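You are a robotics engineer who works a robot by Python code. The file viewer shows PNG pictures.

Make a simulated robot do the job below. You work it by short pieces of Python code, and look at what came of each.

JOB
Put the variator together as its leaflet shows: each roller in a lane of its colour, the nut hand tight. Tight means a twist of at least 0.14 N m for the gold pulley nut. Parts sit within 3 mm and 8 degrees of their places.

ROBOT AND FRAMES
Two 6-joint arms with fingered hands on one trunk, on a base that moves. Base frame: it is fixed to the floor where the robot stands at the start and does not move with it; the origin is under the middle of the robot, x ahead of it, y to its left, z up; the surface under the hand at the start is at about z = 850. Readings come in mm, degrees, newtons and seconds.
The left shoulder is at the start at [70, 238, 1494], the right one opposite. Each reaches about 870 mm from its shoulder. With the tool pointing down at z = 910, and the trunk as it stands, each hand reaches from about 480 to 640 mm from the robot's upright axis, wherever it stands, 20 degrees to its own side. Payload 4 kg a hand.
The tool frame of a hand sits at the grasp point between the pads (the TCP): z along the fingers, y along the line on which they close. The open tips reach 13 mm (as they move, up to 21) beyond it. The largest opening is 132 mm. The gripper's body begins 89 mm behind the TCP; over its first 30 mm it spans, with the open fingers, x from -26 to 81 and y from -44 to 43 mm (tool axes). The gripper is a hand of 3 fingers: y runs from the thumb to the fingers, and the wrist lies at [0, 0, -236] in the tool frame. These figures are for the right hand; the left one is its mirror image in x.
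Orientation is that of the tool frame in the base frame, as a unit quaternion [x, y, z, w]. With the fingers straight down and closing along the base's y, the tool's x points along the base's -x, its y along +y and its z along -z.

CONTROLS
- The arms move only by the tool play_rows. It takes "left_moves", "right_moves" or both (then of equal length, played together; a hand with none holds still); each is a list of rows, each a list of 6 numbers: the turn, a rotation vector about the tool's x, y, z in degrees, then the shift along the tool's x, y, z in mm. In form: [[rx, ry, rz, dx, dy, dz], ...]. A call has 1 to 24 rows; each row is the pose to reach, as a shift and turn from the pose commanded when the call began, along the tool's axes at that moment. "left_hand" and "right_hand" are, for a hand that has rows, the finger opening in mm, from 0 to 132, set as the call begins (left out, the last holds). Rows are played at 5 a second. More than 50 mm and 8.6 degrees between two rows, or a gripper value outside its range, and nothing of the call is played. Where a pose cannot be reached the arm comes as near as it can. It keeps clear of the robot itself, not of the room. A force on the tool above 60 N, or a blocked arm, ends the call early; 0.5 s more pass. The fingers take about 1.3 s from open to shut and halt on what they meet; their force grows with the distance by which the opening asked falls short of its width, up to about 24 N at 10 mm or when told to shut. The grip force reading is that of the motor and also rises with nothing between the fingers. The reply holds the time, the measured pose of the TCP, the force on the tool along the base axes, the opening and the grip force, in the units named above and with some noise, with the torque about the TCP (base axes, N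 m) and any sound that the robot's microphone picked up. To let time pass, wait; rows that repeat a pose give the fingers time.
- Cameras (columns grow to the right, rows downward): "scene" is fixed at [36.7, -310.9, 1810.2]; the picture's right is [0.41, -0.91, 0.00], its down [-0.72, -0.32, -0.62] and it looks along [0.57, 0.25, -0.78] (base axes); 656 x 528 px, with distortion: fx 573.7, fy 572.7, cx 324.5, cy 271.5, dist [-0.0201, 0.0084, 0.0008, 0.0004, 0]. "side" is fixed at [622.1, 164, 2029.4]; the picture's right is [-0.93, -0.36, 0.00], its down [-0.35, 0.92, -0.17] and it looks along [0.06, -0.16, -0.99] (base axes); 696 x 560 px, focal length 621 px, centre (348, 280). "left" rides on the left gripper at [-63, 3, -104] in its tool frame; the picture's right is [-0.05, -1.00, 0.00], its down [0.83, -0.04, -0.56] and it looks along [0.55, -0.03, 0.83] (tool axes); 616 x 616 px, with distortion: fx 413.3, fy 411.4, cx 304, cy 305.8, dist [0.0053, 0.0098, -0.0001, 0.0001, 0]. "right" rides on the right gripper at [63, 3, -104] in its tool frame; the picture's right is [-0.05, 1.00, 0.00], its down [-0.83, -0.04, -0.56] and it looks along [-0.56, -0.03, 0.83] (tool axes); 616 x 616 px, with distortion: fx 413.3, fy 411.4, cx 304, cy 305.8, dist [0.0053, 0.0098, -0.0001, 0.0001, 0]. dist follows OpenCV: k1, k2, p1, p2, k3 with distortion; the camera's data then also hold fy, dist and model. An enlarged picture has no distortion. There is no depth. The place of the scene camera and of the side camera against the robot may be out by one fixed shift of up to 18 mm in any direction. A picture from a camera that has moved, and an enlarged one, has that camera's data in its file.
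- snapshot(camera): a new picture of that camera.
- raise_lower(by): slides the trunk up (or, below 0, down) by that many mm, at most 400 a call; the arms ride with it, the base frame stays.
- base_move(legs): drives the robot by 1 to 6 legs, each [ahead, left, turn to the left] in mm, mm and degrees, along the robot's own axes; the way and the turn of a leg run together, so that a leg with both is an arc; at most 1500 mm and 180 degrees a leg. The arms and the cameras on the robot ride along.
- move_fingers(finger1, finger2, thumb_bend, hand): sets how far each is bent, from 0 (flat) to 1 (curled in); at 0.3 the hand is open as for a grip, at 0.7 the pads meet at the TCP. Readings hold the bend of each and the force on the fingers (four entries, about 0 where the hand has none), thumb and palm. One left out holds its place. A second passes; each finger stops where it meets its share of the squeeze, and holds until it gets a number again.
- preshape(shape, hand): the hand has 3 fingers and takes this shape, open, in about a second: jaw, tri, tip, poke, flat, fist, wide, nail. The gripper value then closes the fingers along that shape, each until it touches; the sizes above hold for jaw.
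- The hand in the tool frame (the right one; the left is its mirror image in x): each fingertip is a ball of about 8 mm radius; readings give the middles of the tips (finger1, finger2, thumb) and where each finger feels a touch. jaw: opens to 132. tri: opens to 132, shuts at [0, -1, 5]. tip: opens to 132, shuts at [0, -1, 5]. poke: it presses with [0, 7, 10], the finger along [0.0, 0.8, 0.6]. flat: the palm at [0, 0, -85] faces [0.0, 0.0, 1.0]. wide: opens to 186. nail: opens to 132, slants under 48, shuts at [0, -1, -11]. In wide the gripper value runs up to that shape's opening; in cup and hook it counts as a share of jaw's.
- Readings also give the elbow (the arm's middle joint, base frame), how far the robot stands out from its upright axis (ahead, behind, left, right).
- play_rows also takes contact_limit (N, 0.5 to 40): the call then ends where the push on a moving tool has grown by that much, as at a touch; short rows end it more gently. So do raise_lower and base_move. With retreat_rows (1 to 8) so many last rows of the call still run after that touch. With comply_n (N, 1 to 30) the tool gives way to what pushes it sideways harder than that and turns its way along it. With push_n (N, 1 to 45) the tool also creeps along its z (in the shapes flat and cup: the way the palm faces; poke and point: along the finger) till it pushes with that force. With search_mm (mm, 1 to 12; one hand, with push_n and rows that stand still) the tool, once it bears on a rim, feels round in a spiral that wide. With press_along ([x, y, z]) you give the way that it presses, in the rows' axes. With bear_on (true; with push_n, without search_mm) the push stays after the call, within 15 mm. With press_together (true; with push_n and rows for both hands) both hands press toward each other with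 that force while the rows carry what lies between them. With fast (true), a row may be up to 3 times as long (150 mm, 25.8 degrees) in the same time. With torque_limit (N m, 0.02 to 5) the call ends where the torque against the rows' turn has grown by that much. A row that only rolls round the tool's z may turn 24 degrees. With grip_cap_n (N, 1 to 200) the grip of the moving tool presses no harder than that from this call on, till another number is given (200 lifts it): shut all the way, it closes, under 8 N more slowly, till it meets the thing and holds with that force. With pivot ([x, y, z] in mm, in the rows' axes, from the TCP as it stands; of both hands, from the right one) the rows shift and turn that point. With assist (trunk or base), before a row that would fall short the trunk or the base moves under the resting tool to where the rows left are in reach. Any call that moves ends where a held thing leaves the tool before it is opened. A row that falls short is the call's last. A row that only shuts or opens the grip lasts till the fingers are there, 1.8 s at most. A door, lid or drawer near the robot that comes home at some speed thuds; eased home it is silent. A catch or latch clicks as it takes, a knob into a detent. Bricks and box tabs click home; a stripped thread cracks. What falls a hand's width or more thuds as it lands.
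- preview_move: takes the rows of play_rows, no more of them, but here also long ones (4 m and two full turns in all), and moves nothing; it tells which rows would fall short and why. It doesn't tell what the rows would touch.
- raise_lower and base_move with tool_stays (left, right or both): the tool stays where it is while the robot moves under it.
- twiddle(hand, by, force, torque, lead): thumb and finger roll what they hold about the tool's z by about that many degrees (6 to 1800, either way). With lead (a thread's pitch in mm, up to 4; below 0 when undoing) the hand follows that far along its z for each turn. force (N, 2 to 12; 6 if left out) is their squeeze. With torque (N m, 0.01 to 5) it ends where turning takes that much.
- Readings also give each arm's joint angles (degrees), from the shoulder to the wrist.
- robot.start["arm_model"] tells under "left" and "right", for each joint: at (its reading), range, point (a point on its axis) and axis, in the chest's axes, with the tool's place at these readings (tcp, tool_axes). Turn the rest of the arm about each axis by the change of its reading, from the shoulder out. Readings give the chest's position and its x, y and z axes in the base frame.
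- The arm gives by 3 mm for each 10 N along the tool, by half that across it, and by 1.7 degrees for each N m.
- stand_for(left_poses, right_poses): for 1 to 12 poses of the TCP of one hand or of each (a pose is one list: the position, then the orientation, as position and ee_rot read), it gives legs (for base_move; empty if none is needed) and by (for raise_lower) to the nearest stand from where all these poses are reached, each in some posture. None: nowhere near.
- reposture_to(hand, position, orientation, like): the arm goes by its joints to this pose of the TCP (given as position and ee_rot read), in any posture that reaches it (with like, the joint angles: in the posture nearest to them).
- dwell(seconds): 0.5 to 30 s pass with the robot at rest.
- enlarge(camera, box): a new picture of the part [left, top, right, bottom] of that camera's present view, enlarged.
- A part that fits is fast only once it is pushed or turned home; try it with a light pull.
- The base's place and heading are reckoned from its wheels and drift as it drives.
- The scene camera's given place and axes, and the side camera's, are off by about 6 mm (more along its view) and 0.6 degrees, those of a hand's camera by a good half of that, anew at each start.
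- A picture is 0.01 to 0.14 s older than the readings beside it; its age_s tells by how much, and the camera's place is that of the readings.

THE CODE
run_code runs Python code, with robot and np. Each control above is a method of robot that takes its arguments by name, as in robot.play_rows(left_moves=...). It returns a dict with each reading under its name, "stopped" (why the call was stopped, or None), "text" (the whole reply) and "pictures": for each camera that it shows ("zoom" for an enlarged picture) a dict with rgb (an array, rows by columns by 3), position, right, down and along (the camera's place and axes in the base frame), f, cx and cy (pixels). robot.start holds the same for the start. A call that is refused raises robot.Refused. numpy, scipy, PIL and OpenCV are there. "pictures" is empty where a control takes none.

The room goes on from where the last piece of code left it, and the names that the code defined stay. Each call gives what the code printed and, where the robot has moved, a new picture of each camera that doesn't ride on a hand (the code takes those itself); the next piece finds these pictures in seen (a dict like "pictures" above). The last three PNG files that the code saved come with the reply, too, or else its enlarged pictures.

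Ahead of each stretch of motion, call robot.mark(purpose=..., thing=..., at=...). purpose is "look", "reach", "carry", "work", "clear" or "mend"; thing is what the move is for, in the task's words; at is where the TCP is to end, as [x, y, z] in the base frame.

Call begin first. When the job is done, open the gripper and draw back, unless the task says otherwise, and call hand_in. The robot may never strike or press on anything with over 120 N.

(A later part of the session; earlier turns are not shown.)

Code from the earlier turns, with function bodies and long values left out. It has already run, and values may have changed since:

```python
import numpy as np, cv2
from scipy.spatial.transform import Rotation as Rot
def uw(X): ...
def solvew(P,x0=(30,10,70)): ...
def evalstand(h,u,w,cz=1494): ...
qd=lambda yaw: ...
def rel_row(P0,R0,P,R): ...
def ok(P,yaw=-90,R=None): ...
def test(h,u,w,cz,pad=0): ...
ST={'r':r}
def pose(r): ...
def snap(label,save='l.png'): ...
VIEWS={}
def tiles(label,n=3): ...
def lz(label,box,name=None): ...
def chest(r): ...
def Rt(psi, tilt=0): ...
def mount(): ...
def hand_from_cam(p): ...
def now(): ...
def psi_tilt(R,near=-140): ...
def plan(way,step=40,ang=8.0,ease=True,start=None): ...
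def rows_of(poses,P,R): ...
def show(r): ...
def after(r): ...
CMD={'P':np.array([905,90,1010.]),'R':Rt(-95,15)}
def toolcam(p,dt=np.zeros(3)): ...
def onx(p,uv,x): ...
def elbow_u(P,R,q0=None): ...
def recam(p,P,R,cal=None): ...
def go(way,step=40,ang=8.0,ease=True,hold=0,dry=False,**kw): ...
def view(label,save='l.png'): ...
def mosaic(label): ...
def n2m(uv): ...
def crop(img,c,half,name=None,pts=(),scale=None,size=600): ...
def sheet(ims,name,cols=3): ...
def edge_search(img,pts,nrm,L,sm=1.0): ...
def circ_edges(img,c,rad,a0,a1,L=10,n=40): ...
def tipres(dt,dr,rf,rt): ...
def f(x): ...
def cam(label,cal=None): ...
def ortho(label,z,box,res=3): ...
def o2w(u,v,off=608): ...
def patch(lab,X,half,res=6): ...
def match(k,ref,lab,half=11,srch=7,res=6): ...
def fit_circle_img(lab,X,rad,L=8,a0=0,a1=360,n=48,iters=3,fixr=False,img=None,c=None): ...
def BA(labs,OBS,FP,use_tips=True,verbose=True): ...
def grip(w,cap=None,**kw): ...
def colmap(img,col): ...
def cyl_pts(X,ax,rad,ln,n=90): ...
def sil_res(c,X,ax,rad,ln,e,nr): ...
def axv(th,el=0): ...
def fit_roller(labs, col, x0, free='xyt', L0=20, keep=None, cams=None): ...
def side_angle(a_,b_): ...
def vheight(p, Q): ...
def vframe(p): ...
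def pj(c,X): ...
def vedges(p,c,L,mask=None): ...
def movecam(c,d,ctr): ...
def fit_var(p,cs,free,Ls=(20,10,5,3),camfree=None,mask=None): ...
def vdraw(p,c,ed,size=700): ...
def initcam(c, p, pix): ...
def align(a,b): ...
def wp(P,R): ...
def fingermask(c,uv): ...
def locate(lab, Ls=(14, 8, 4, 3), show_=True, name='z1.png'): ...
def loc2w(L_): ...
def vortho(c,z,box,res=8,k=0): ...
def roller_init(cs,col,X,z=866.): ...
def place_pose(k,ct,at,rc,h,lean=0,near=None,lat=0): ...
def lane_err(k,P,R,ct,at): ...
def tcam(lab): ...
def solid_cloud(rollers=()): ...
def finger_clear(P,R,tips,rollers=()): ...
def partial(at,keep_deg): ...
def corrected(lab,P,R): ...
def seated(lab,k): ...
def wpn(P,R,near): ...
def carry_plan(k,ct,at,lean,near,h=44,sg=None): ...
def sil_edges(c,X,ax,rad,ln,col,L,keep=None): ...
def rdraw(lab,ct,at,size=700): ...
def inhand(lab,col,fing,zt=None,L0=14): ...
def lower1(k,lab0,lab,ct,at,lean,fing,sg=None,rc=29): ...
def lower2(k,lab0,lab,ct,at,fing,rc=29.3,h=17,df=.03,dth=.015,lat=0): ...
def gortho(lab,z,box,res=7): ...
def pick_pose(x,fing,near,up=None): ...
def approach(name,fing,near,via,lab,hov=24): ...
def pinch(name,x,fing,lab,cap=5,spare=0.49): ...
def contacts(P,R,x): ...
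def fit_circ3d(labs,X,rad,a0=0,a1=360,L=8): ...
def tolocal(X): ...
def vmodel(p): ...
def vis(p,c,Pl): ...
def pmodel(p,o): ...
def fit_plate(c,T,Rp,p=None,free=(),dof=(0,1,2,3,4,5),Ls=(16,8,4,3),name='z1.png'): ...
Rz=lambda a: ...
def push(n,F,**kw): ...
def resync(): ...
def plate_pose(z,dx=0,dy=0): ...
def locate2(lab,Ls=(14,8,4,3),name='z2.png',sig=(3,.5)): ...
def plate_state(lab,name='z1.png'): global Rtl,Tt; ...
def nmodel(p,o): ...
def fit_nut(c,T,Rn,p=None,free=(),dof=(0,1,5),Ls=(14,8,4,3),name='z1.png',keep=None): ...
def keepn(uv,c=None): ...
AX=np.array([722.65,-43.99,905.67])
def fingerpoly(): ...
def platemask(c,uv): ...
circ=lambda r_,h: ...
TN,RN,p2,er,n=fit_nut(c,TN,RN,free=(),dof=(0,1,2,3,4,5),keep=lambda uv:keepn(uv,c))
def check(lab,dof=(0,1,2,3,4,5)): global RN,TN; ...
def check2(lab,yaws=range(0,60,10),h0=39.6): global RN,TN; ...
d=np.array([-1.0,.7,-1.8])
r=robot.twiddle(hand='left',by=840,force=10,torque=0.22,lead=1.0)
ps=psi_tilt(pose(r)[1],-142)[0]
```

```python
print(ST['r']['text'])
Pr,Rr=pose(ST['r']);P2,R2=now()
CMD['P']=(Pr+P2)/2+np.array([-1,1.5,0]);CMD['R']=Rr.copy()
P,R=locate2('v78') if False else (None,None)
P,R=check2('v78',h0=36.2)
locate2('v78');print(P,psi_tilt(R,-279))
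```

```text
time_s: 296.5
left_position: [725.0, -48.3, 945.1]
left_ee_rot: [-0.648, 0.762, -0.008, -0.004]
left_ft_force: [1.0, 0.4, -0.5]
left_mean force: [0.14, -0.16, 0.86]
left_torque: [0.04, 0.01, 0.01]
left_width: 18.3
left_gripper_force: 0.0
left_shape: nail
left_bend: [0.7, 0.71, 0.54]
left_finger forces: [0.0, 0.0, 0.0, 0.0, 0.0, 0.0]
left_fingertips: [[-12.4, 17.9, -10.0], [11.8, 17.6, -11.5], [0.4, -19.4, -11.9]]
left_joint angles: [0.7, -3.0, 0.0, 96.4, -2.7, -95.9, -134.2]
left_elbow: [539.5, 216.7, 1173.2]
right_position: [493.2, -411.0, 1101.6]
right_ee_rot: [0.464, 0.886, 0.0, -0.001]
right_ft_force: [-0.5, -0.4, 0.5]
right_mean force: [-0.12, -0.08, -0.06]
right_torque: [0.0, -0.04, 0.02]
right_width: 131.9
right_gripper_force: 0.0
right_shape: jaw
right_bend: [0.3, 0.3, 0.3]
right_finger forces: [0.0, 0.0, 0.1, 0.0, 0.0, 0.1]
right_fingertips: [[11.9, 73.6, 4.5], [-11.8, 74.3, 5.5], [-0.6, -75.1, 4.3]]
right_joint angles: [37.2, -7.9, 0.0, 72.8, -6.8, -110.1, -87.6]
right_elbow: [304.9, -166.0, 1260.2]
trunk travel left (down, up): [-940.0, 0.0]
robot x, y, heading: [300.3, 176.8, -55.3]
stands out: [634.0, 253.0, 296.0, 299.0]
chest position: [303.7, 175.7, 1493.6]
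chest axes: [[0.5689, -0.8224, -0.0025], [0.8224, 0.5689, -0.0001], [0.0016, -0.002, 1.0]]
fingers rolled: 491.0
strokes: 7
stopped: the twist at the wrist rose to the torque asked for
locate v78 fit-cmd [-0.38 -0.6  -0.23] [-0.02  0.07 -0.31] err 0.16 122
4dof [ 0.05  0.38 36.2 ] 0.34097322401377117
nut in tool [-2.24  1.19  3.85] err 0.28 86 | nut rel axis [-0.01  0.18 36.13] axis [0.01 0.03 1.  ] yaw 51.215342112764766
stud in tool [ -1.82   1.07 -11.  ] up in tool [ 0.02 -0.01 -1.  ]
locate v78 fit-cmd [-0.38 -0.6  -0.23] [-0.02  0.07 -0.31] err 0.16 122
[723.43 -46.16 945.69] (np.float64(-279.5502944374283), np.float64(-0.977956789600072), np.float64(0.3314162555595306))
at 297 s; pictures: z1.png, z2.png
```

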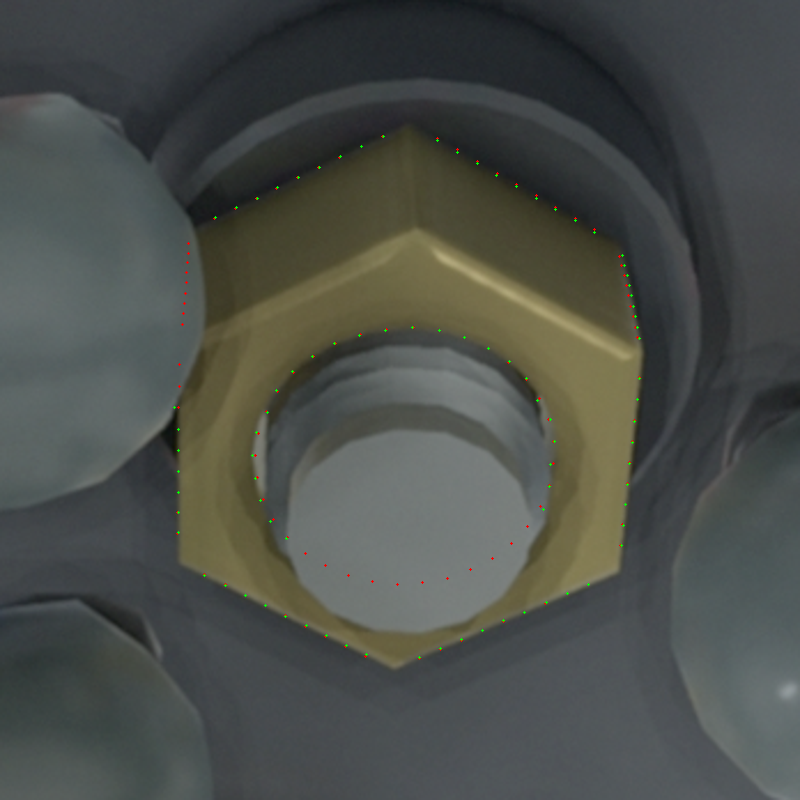

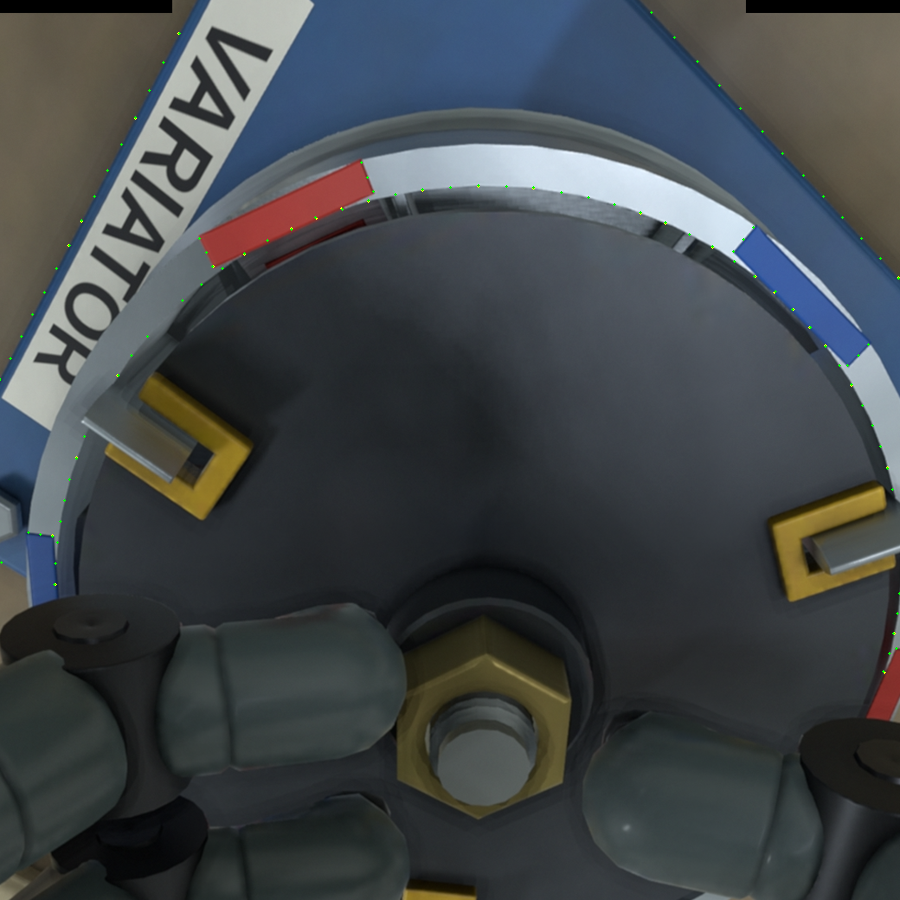

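```python
robot.mark(purpose='work',thing='gold pulley nut',at=[722.7,-44.0,938.0])
Pf,Rf=VIEWS['v78']['fit'];RN78=Rf@RN
Rd=Rt(-279.2,0);Pd=np.array([722.65,-43.99,905.67+36.1-4.0])
dR=np.degrees(Rot.from_matrix(Rf.T@Rd).as_rotvec());dP=(Pd-Pf)@Rf;print(dR,dP)
rows=[[*dR*.7,*(dP*[.9,.9,.2])],[*dR,*(dP*[1,1,.6])],[*dR,*dP]]
r=robot.play_rows(left_moves=np.array(rows).tolist(),left_hand=22,contact_limit=4);after(r)
CMD['P']=CMD['P']+CMD['R']@dP;CMD['R']=CMD['R']@Rot.from_rotvec(np.radians(dR)).as_matrix()
if r['stopped']: CMD['P'],CMD['R']=pose(r)
view('v79');P,R=check2('v79',h0=36.1,yaws=[51])
```

```text
[-0.33 -0.98 -0.35] [-2.14  1.17  7.88]
t 297.6 stop None P [723.91 -43.67 937.02] read [724.3, -45.7, 938.3] psi/tilt/roll [-278.76   -0.01    0.14] F [-0.7, -0.9, 0.3] T [0.0, 0.0, -0.02] w 21.7 g 0.1 
   q [0.9, -3.1, 0.0, 94.7, -3.3, -95.3, -133.7] chestz 1493.6 ff [0.1, 0.0, 0.1, 0.1, 0.0, 0.1] tips [[-12.6, 18.6, -11.0], [12.1, 18.6, -11.8], [0.4, -20.3, -12.6]]
    ["left joints allow a turn about the tool's z of: [30.0, -300.0]"]
locate v79 fit-cmd [-0.37 -0.55 -0.44] [-0.03  0.02 -0.18] err 0.16 124
4dof [ 0.05  0.44 36.22] 0.5657480449704972
nut in tool [-0.14  0.06 -4.19] err 0.48 97 | nut rel axis [-0.04  0.19 36.08] axis [0.01 0.03 1.  ] yaw 51.92296140061181
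stud in tool [  0.04  -0.02 -19.09] up in tool [-0. -0. -1.]
at 298 s; pictures: scene, side, l.png, z1.png
```

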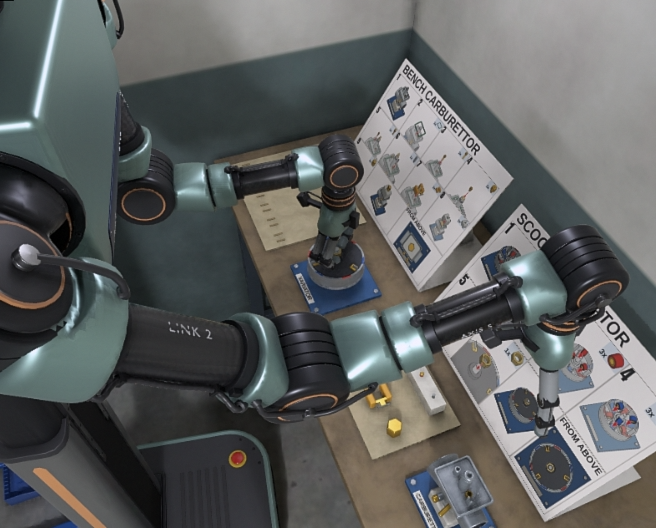

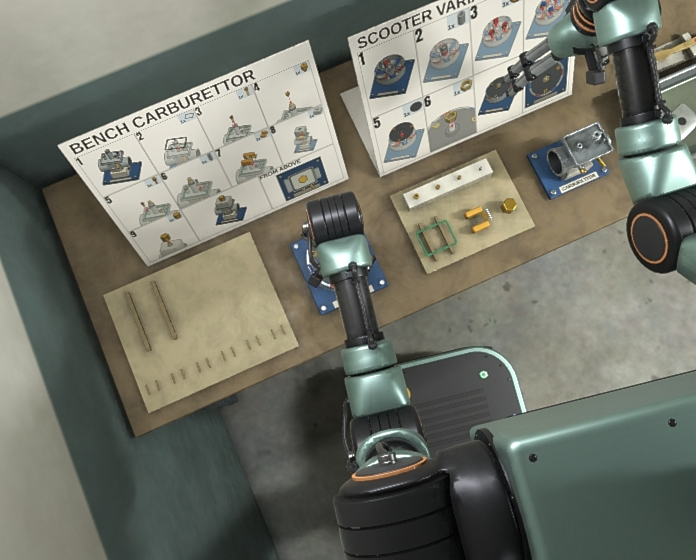

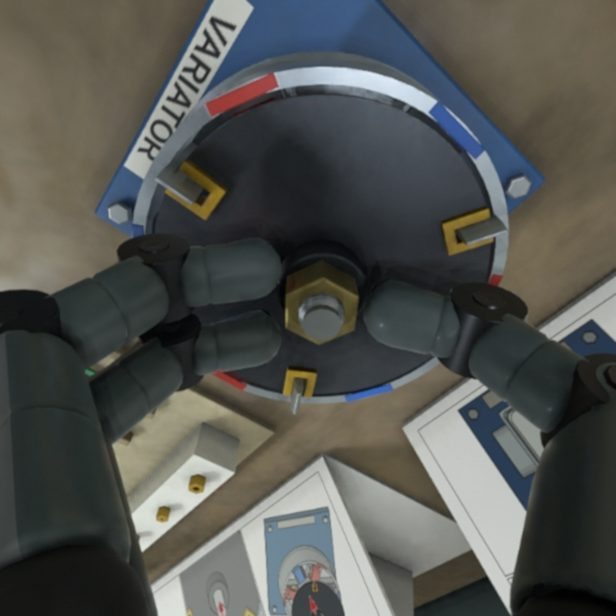

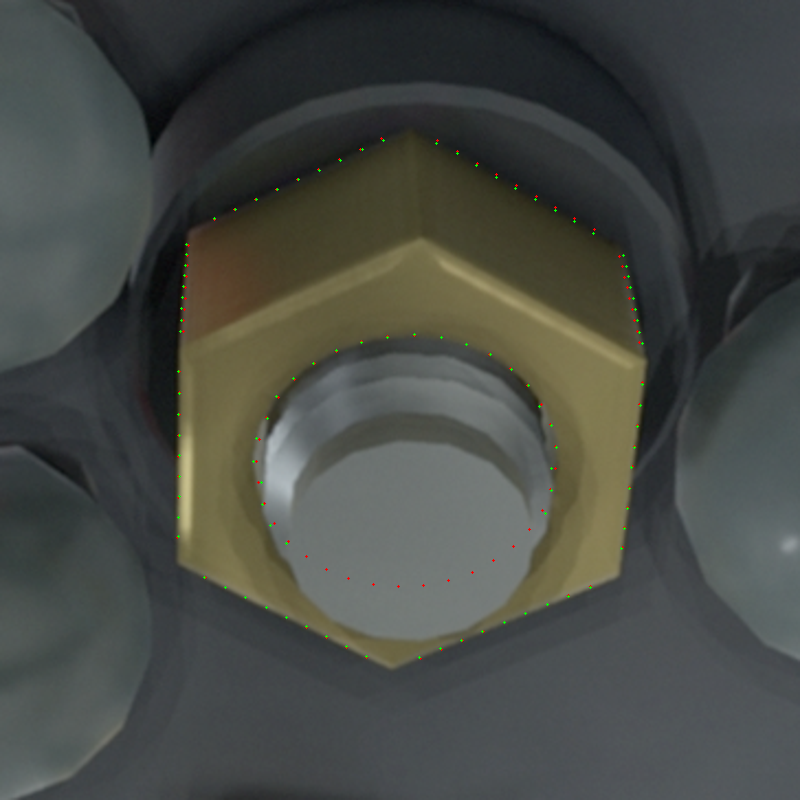

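```python
r=grip(0,cap=20)
print('T0',r['left_torque'],r['left_finger forces'])
rows=[[0,0,1.5*(i+1),0,0,0] for i in range(16)]
r=robot.play_rows(left_moves=rows,torque_limit=0.19);after(r)
print([l for l in r['text'].split('\n') if not l.startswith(('right','chest'))])
ps=psi_tilt(pose(r)[1],-279)[0];ST['psi']=ps;CMD['R']=Rt(ps,0)
view('v80');P,R=check2('v80',h0=36.1,yaws=[51,41,31])
```

```text
t 298.9 stop None P [723.99 -43.95 937.15] read [724.4, -46.0, 938.4] psi/tilt/roll [-278.69   -0.04    0.2 ] F [1.6, 0.1, 0.6] T [-0.02, -0.02, 0.06] w 12.5 g 13.8 
   q [0.9, -3.2, 0.0, 94.7, -3.4, -95.3, -133.7] chestz 1494.2 ff [5.6, 5.9, 0.0, 0.1, 9.7, 0.0] tips [[-12.1, 12.4, -10.7], [12.1, 12.7, -10.8], [-0.2, -17.9, -11.6]]
    ["left joints allow a turn about the tool's z of: [30.0, -300.0]"]
T0 [-0.02, -0.02, 0.06] [5.6, 5.9, 0.0, 0.1, 9.7, 0.0]
t 303.2 stop None P [721.37 -45.74 937.86] read [723.5, -47.6, 938.2] psi/tilt/roll [-302.42    0.13    0.05] F [0.3, -2.9, -0.4] T [0.13, 0.06, 0.06] w 9.7 g 20.0 
   q [1.1, -3.5, 0.0, 94.5, -3.6, -95.5, -157.3] chestz 1493.6 ff [12.6, 11.5, 0.0, 0.1, 18.3, 0.1] tips [[-12.0, 13.5, -9.9], [12.4, 9.2, -10.7], [-0.3, -17.4, -12.5]]
    ["left joints allow a turn about the tool's z of: [10.0, -330.0]"]
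['time_s: 303.2', 'left_position: [723.5, -47.6, 938.2]', 'left_ee_rot: [-0.481, 0.877, 0.0, 0.002]', 'left_ft_force: [0.3, -2.9, -0.4]', 'left_torque: [0.13, 0.06, 0.06]', 'left_width: 9.7', 'left_gripper_force: 20.0', 'left_shape: nail', 'left_bend: [0.72, 0.74, 0.55]', 'left_finger forces: [12.6, 11.5, 0.0, 0.1, 18.3, 0.1]', 'left_fingertips: [[-12.0, 13.5, -9.9], [12.4, 9.2, -10.7], [-0.3, -17.4, -12.5]]', 'left_touch: [[-7.4, 9.7, -4.0], [7.0, 4.7, -7.7], [-0.9, -11.4, -11.4]]', 'left_joint angles: [1.1, -3.5, 0.0, 94.5, -3.6, -95.5, -157.3]', 'left_elbow: [541.4, 215.4, 1174.1]', "left joints allow a turn about the tool's z of: [10.0, -330.0]", 'trunk travel left (down, up): [-940.0, 0.0]', 'robot x, y, heading: [300.3, 176.8, -55.3]', 'stands out: [634.0, 253.0, 301.0, 300.0]']
locate v80 fit-cmd [-1.15 -0.59  0.24] [-0.64 -0.12  0.07] err 0.41 57
4dof [-0.92 -0.72 33.2 ] 0.5499345804423664
nut in tool [-0.21  0.07 -0.95] err 0.54 60 | nut rel axis [-0.72  0.23 33.52] axis [-0.01 -0.06  1.  ] yaw 49.07835001251588
stud in tool [ -0.26  -0.79 -18.41] up in tool [ 0.01 -0.01 -1.  ]
at 303 s; pictures: scene, side, l.png, z1.png
```

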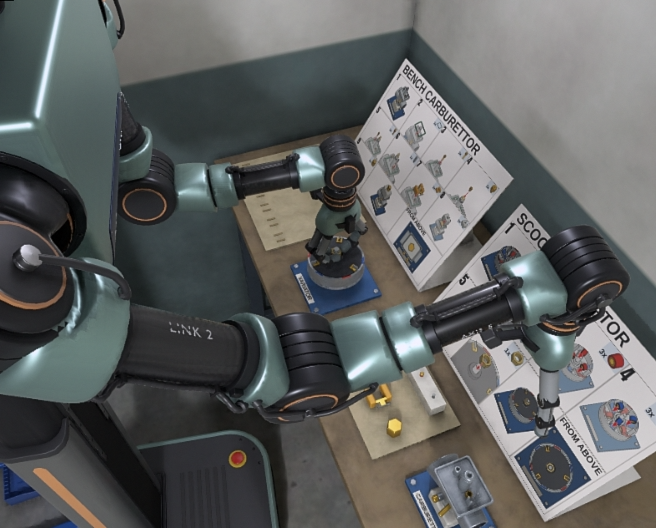

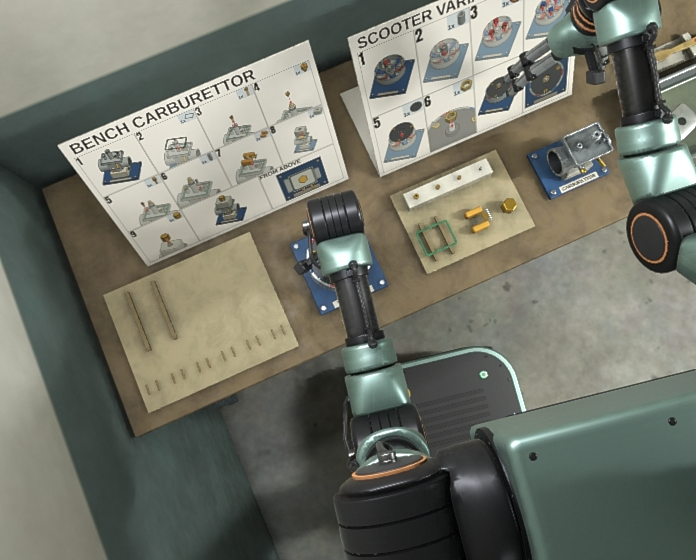

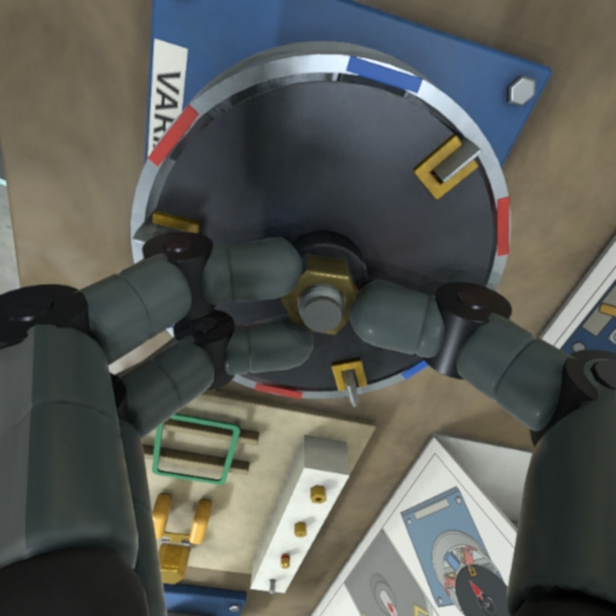

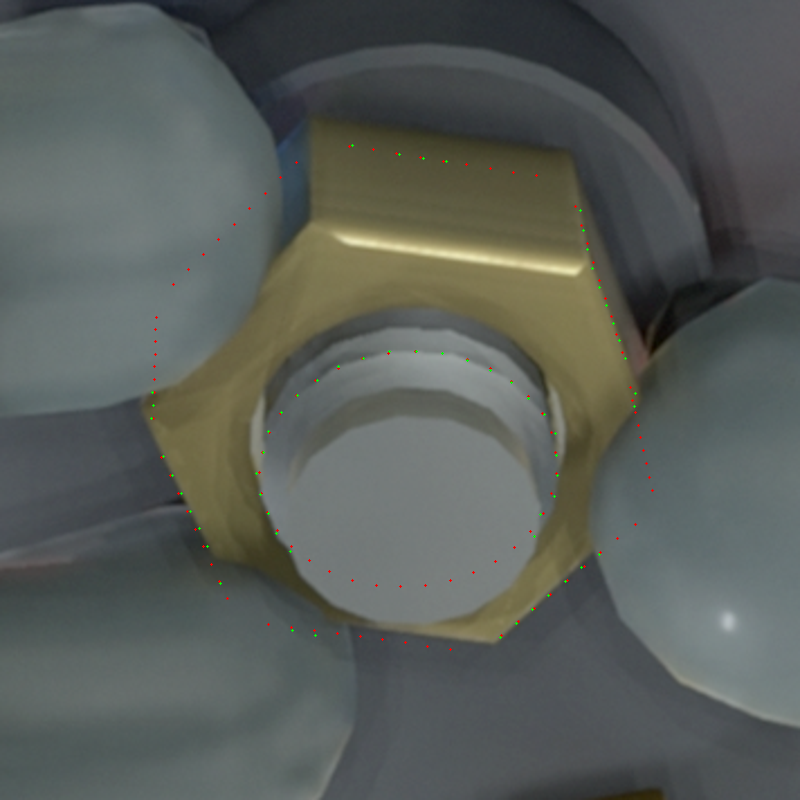

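```python
Ts=[]
for i in range(12):
    s=robot.snapshot(camera='left')
    if 'left_torque' in s: Ts.append(s['left_torque']+s['left_ft_force'])
print(s['text'][:300]);print(np.array(Ts))
Pr,Rr=pose(ST['r']);CMD['P']=np.array([722.9,-44.9,938.0]);CMD['R']=Rr.copy()
VIEWS['v80']['cmd']=(CMD['P'].copy(),CMD['R'].copy());VIEWS['v80'].pop('fit',None)
P,R=locate2('v80',Ls=(24,14,8,4,3))
c=cam('v80');ct=tcam('v80')
for y in (44,48,52):
    T,Rn_,p_,er,n=fit_nut(c,AX+[0,0.3,36.1],Rz(y),free=(),dof=(0,1,5),Ls=(8,4,3),keep=lambda uv:keepn(uv,ct))
    print(T-AX,np.degrees(np.arctan2(*Rn_[1::-1,0]))%60,er,n,(T-P)@R)
```

```text
taken
[]
locate v80 fit-cmd [-1.49 -1.15  0.04] [-0.02  0.28 -0.06] err 0.28 115
[ 0.  -0.1 36.1] 51.70813875466793 1.1374452833125508 68 [-2.32  0.01 -3.73]
[ 0.03 -0.12 36.1 ] 52.09748439776615 1.0480989809108292 67 [-2.32 -0.02 -3.73]
[ 0.   -0.09 36.1 ] 51.78180606740855 1.0324109858874906 68 [-2.33  0.02 -3.73]
at 303 s; pictures: z2.png, z1.png
```

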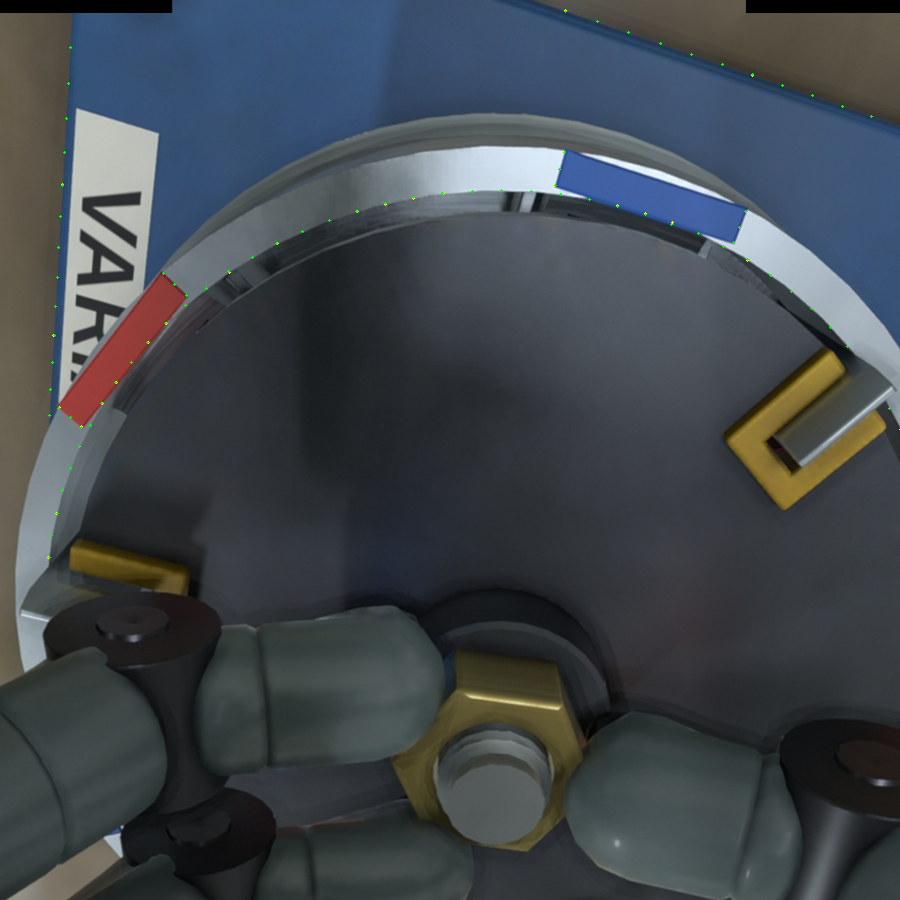

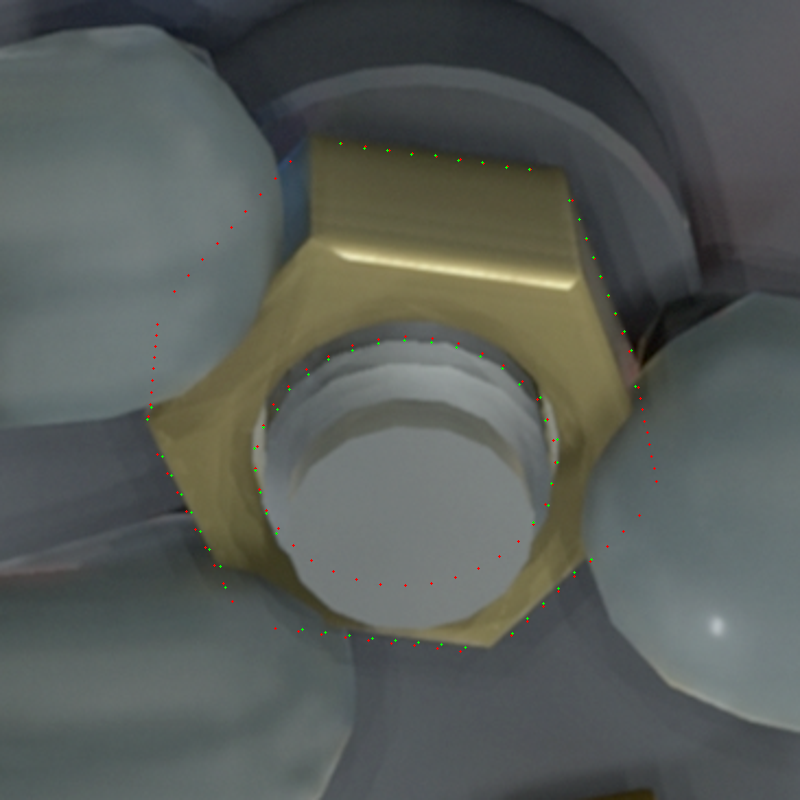

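```python
robot.mark(purpose='work',thing='gold pulley nut',at=[722.7,-44.0,940.0])
r=grip(22,cap=18)
CMD['P']=np.array(VIEWS['v79']['cmd'][0]);CMD['R']=VIEWS['v79']['cmd'][1]@Rot.from_euler('z',24,degrees=True).as_matrix()
rows=[[0,0,-11.5,0,0,-1.3],[0,0,-23,0,0,-2.3]]
r=robot.play_rows(left_moves=rows,contact_limit=4);after(r)
CMD['P']=CMD['P']-2.3*CMD['R'][:,2];CMD['R']=CMD['R']@Rot.from_euler('z',-23,degrees=True).as_matrix();ST['psi']=-280
view('v81');P,R=check2('v81',h0=36.1,yaws=[52]);print(psi_tilt(R,-280))
```

```text
t 305.2 stop None P [722.18 -46.02 937.18] read [723.7, -47.4, 938.1] psi/tilt/roll [-302.28    0.27   -0.44] F [0.4, -1.2, 0.6] T [0.01, -0.01, -0.02] w 22.1 g 0.0 
   q [1.5, -3.5, 0.0, 94.1, -3.6, -95.8, -157.2] chestz 1494.8 ff [0.0, 0.0, 0.0, 0.0, 0.0, 0.1] tips [[-12.1, 18.6, -11.3], [11.5, 19.6, -10.8], [-0.4, -20.4, -12.3]]
    ["left joints allow a turn about the tool's z of: [10.0, -330.0]"]
t 306.3 stop None P [722.84 -44.99 940.62] read [724.4, -46.2, 941.7] psi/tilt/roll [-279.45   -0.02    0.07] F [0.5, 0.1, 0.5] T [0.02, -0.02, -0.02] w 22.2 g 0.0 
   q [0.9, -3.2, 0.0, 95.1, -3.2, -95.8, -134.4] chestz 1494.8 ff [0.0, 0.0, 0.0, 0.0, 0.1, 0.1] tips [[-12.1, 18.6, -11.3], [11.5, 19.6, -10.8], [-0.1, -19.6, -12.8]]
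    ["left joints allow a turn about the tool's z of: [30.0, -300.0]"]
locate v81 fit-cmd [0.61 0.48 1.11] [-1.28  0.89  0.19] err 0.53 90
4dof [ 1.37  2.13 37.15] 0.6118626399792322
nut in tool [-1.27 -0.03 -1.58] err 0.41 97 | nut rel axis [ 1.25  2.35 37.29] axis [ 0.01 -0.03  1.  ] yaw 51.927237633418564
stud in tool [  1.59   0.95 -15.2 ] up in tool [ 0.02  0.01 -1.  ]
(np.float64(-279.70645873763374), np.float64(-1.376729866172739), np.float64(-0.5851002793598138))
at 306 s; pictures: scene, side, l.png, z1.png
```

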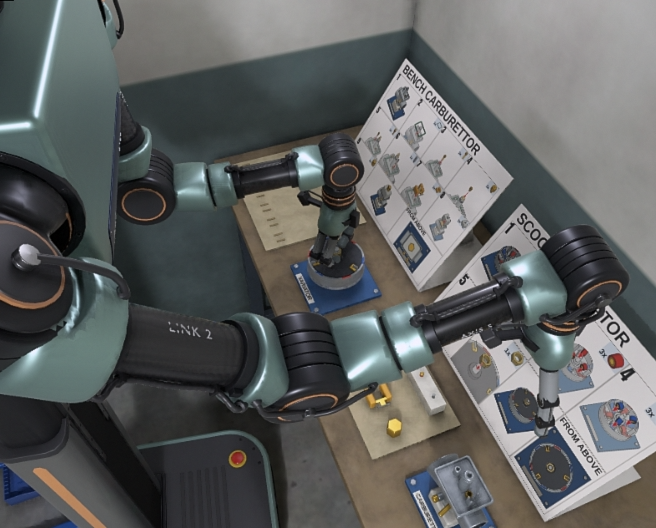

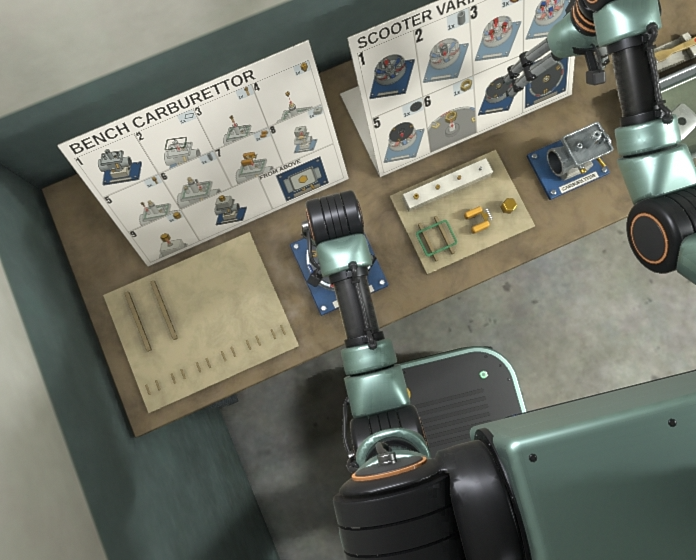

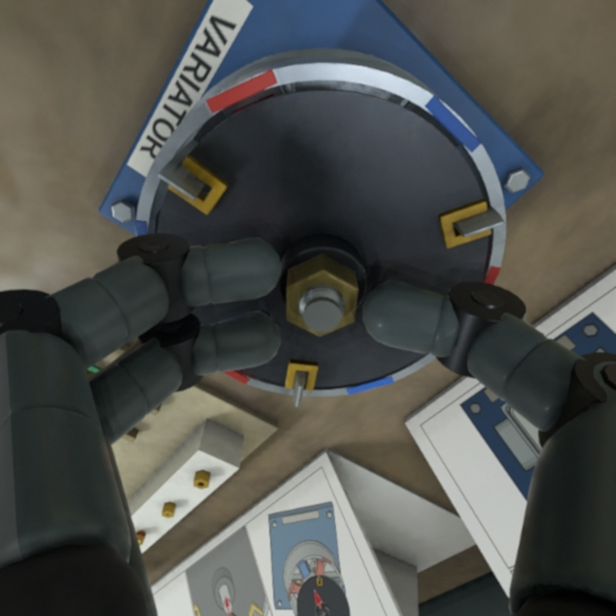

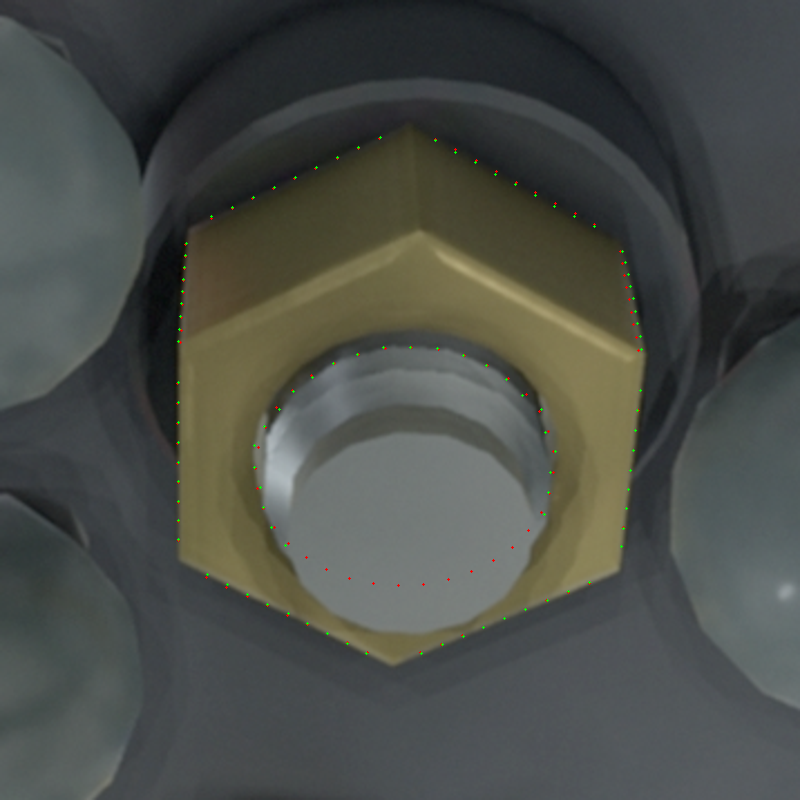

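```python
d=[-1.1,0,.5]
r=robot.play_rows(left_moves=[[0,0,0,*d]]*8,left_hand=0,grip_cap_n=18);after(r)
CMD['P']=CMD['P']+CMD['R']@d
print([l for l in r['text'].split('\n') if l.startswith('left')])
view('v82');c=tcam('v82')
TN,RN,p2,er,n=fit_nut(c,TN+[1,0,-.4],RN,free=(),dof=(0,1,2,5),keep=lambda uv:keepn(uv,c));print(TN,er)
```

```text
t 307.9 stop None P [722.91 -44.24 939.66] read [723.0, -44.5, 939.9] psi/tilt/roll [-279.54   -0.05    0.06] F [-0.6, -0.8, 0.3] T [0.0, 0.05, 0.0] w 10.2 g 12.3 
   q [0.8, -3.1, 0.0, 95.1, -3.0, -95.7, -134.5] chestz 1494.8 ff [7.1, 8.9, 0.0, 0.0, 11.4, 0.0] tips [[-12.4, 11.1, -11.1], [11.9, 13.6, -11.7], [0.2, -15.8, -11.5]]
    ["left joints allow a turn about the tool's z of: [30.0, -300.0]"]
['left_position: [723.0, -44.5, 939.9]', 'left_ee_rot: [-0.645, 0.764, -0.001, -0.001]', 'left_ft_force: [-0.6, -0.8, 0.3]', 'left_mean force: [-0.1, -0.13, 0.33]', 'left_torque: [0.0, 0.05, 0.0]', 'left_width: 10.2', 'left_gripper_force: 12.3', 'left_shape: nail', 'left_bend: [0.73, 0.72, 0.55]', 'left_finger forces: [7.1, 8.9, 0.0, 0.0, 11.4, 0.0]', 'left_fingertips: [[-12.4, 11.1, -11.1], [11.9, 13.6, -11.7], [0.2, -15.8, -11.5]]', 'left_touch: [[-6.6, 4.9, -4.5], [7.4, 7.9, -3.9], [0.1, -9.8, -9.3]]', 'left_joint angles: [0.8, -3.1, 0.0, 95.1, -3.0, -95.7, -134.5]', 'left_elbow: [540.6, 218.1, 1178.5]', "left joints allow a turn about the tool's z of: [30.0, -300.0]"]
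[ 0.33 -0.69 -1.7 ] 0.5499751903322818
at 308 s; pictures: scene, side, l.png, z1.png
```

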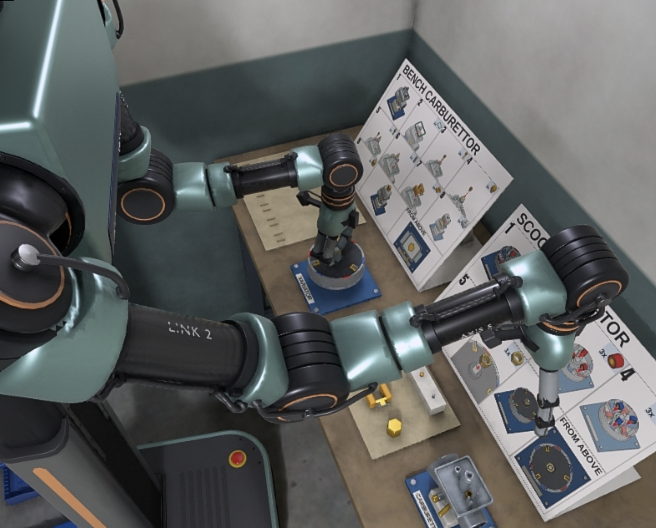

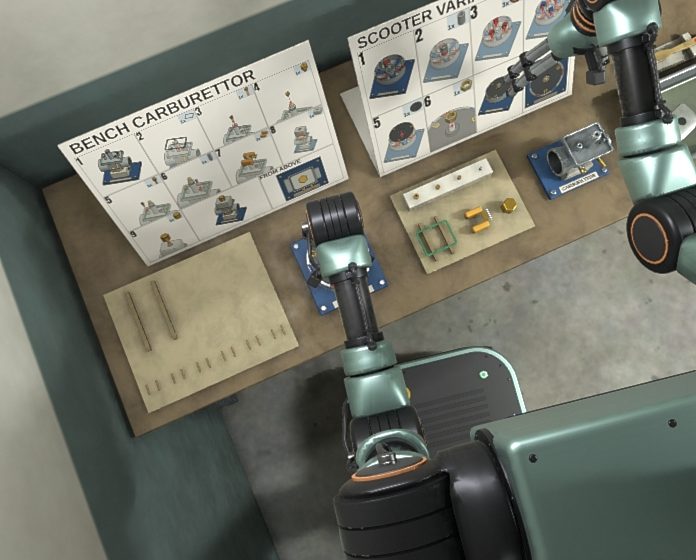

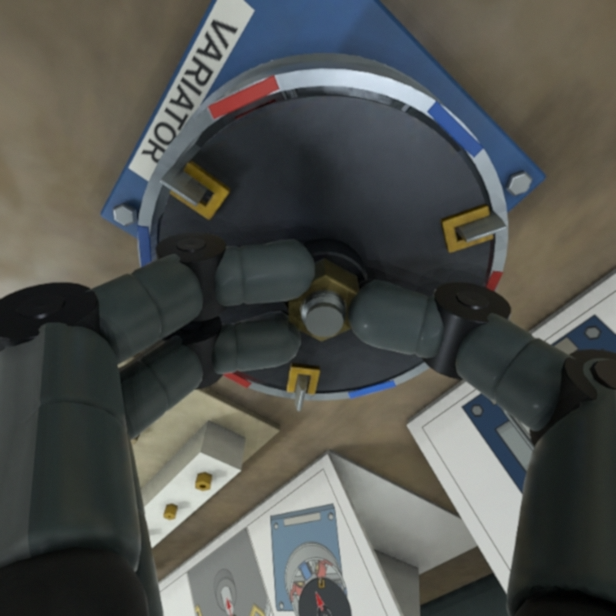

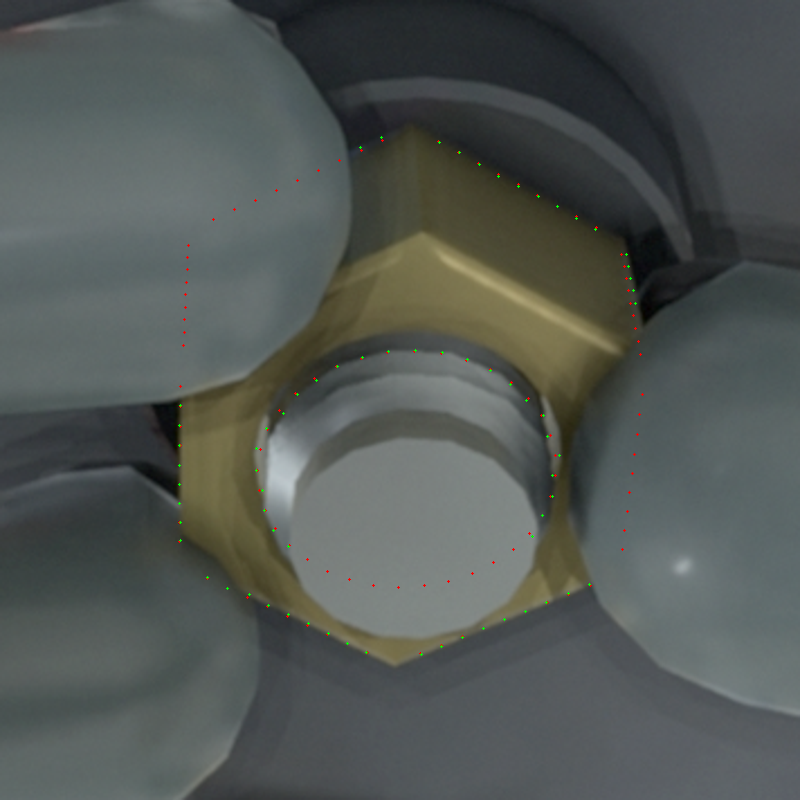

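```python
rows=[[0,0,a,0,0,0] for a in [0.5,1.5,3.5,6,8.5,11,13.5,16,18.5,21]]
r=robot.play_rows(left_moves=rows,torque_limit=0.17,grip_cap_n=200);after(r)
print([l for l in r['text'].split('\n') if not l.startswith(('right','chest'))])
Pr,Rr=pose(r);ps=psi_tilt(Rr,-279)[0];ST['psi']=ps;CMD['R']=Rr.copy();CMD['P']=Pr+[-1,1.7,-.6]
view('v83');P,R=locate2('v83',Ls=(24,14,8,4,3))
c=cam('v83');ct=tcam('v83')
for y in (40,46,52):
    T,Rn_,p_,er,n=fit_nut(c,AX+[0,0.1,36.1],Rz(y),free=(),dof=(0,1,5),Ls=(8,4,3),keep=lambda uv:keepn(uv,ct))
    print(T-AX,np.degrees(np.arctan2(*Rn_[1::-1,0]))%60,er,n,(T-P)@R)
```

```text
t 309.3 stop stopped in row 5 (left hand): the torque grew by the amount asked; the commanded pose is now the measured one P [721.49 -44.41 940.46] read [723.0, -44.6, 940.3] psi/tilt/roll [-282.78    0.03   -0.12] F [-1.0, -0.1, 0.1] T [0.01, 0.06, 0.07] w 9.1 g 23.9 
   q [0.9, -3.1, 0.0, 95.1, -3.2, -95.9, -137.7] chestz 1494.7 ff [15.4, 17.3, 0.0, 0.0, 21.5, 0.1] tips [[-12.4, 11.1, -11.1], [11.8, 12.6, -10.7], [0.2, -15.8, -11.5]]
    ["left joints allow a turn about the tool's z of: [30.0, -310.0]", 'stopped in row 5 (left hand): the torque grew by the amount asked; the commanded pose is now the measured one']
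['time_s: 309.3', 'left_position: [723.0, -44.6, 940.3]', 'left_ee_rot: [-0.624, 0.781, 0.001, 0.001]', 'left_ft_force: [-1.0, -0.1, 0.1]', 'left_torque: [0.01, 0.06, 0.07]', 'left_width: 9.1', 'left_gripper_force: 23.9', 'left_shape: nail', 'left_bend: [0.73, 0.72, 0.55]', 'left_finger forces: [15.4, 17.3, 0.0, 0.0, 21.5, 0.1]', 'left_fingertips: [[-12.4, 11.1, -11.1], [11.8, 12.6, -10.7], [0.2, -15.8, -11.5]]', 'left_touch: [[-7.3, 5.2, -3.7], [6.9, 7.7, -4.4], [1.9, -9.3, -9.0]]', 'left_joint angles: [0.9, -3.1, 0.0, 95.1, -3.2, -95.9, -137.7]', 'left_elbow: [538.4, 218.7, 1175.6]', "left joints allow a turn about the tool's z of: [30.0, -310.0]", 'trunk travel left (down, up): [-940.0, 0.0]', 'robot x, y, heading: [300.3, 176.8, -55.3]', 'stands out: [634.0, 253.0, 296.0, 299.0]', 'stopped in row 5 (left hand): the torque grew by the amount asked; the commanded pose is now the measured one']
locate v83 fit-cmd [-0.08 -0.56  0.33] [-0.09  0.15 -0.31] err 0.18 123
[ 0.17 -0.12 36.1 ] 49.057362216684005 1.034713813797187 64 [ 0.43 -1.02 -1.74]
[ 0.12  0.48 36.1 ] 49.19910210767145 0.6399329757398371 69 [-0.14 -0.83 -1.74]
[ 0.18 -0.13 36.1 ] 49.272744969330105 1.0610359816571857 65 [ 0.43 -1.03 -1.74]
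at 309 s; pictures: scene, side, l.png, z2.png, z1.png
```

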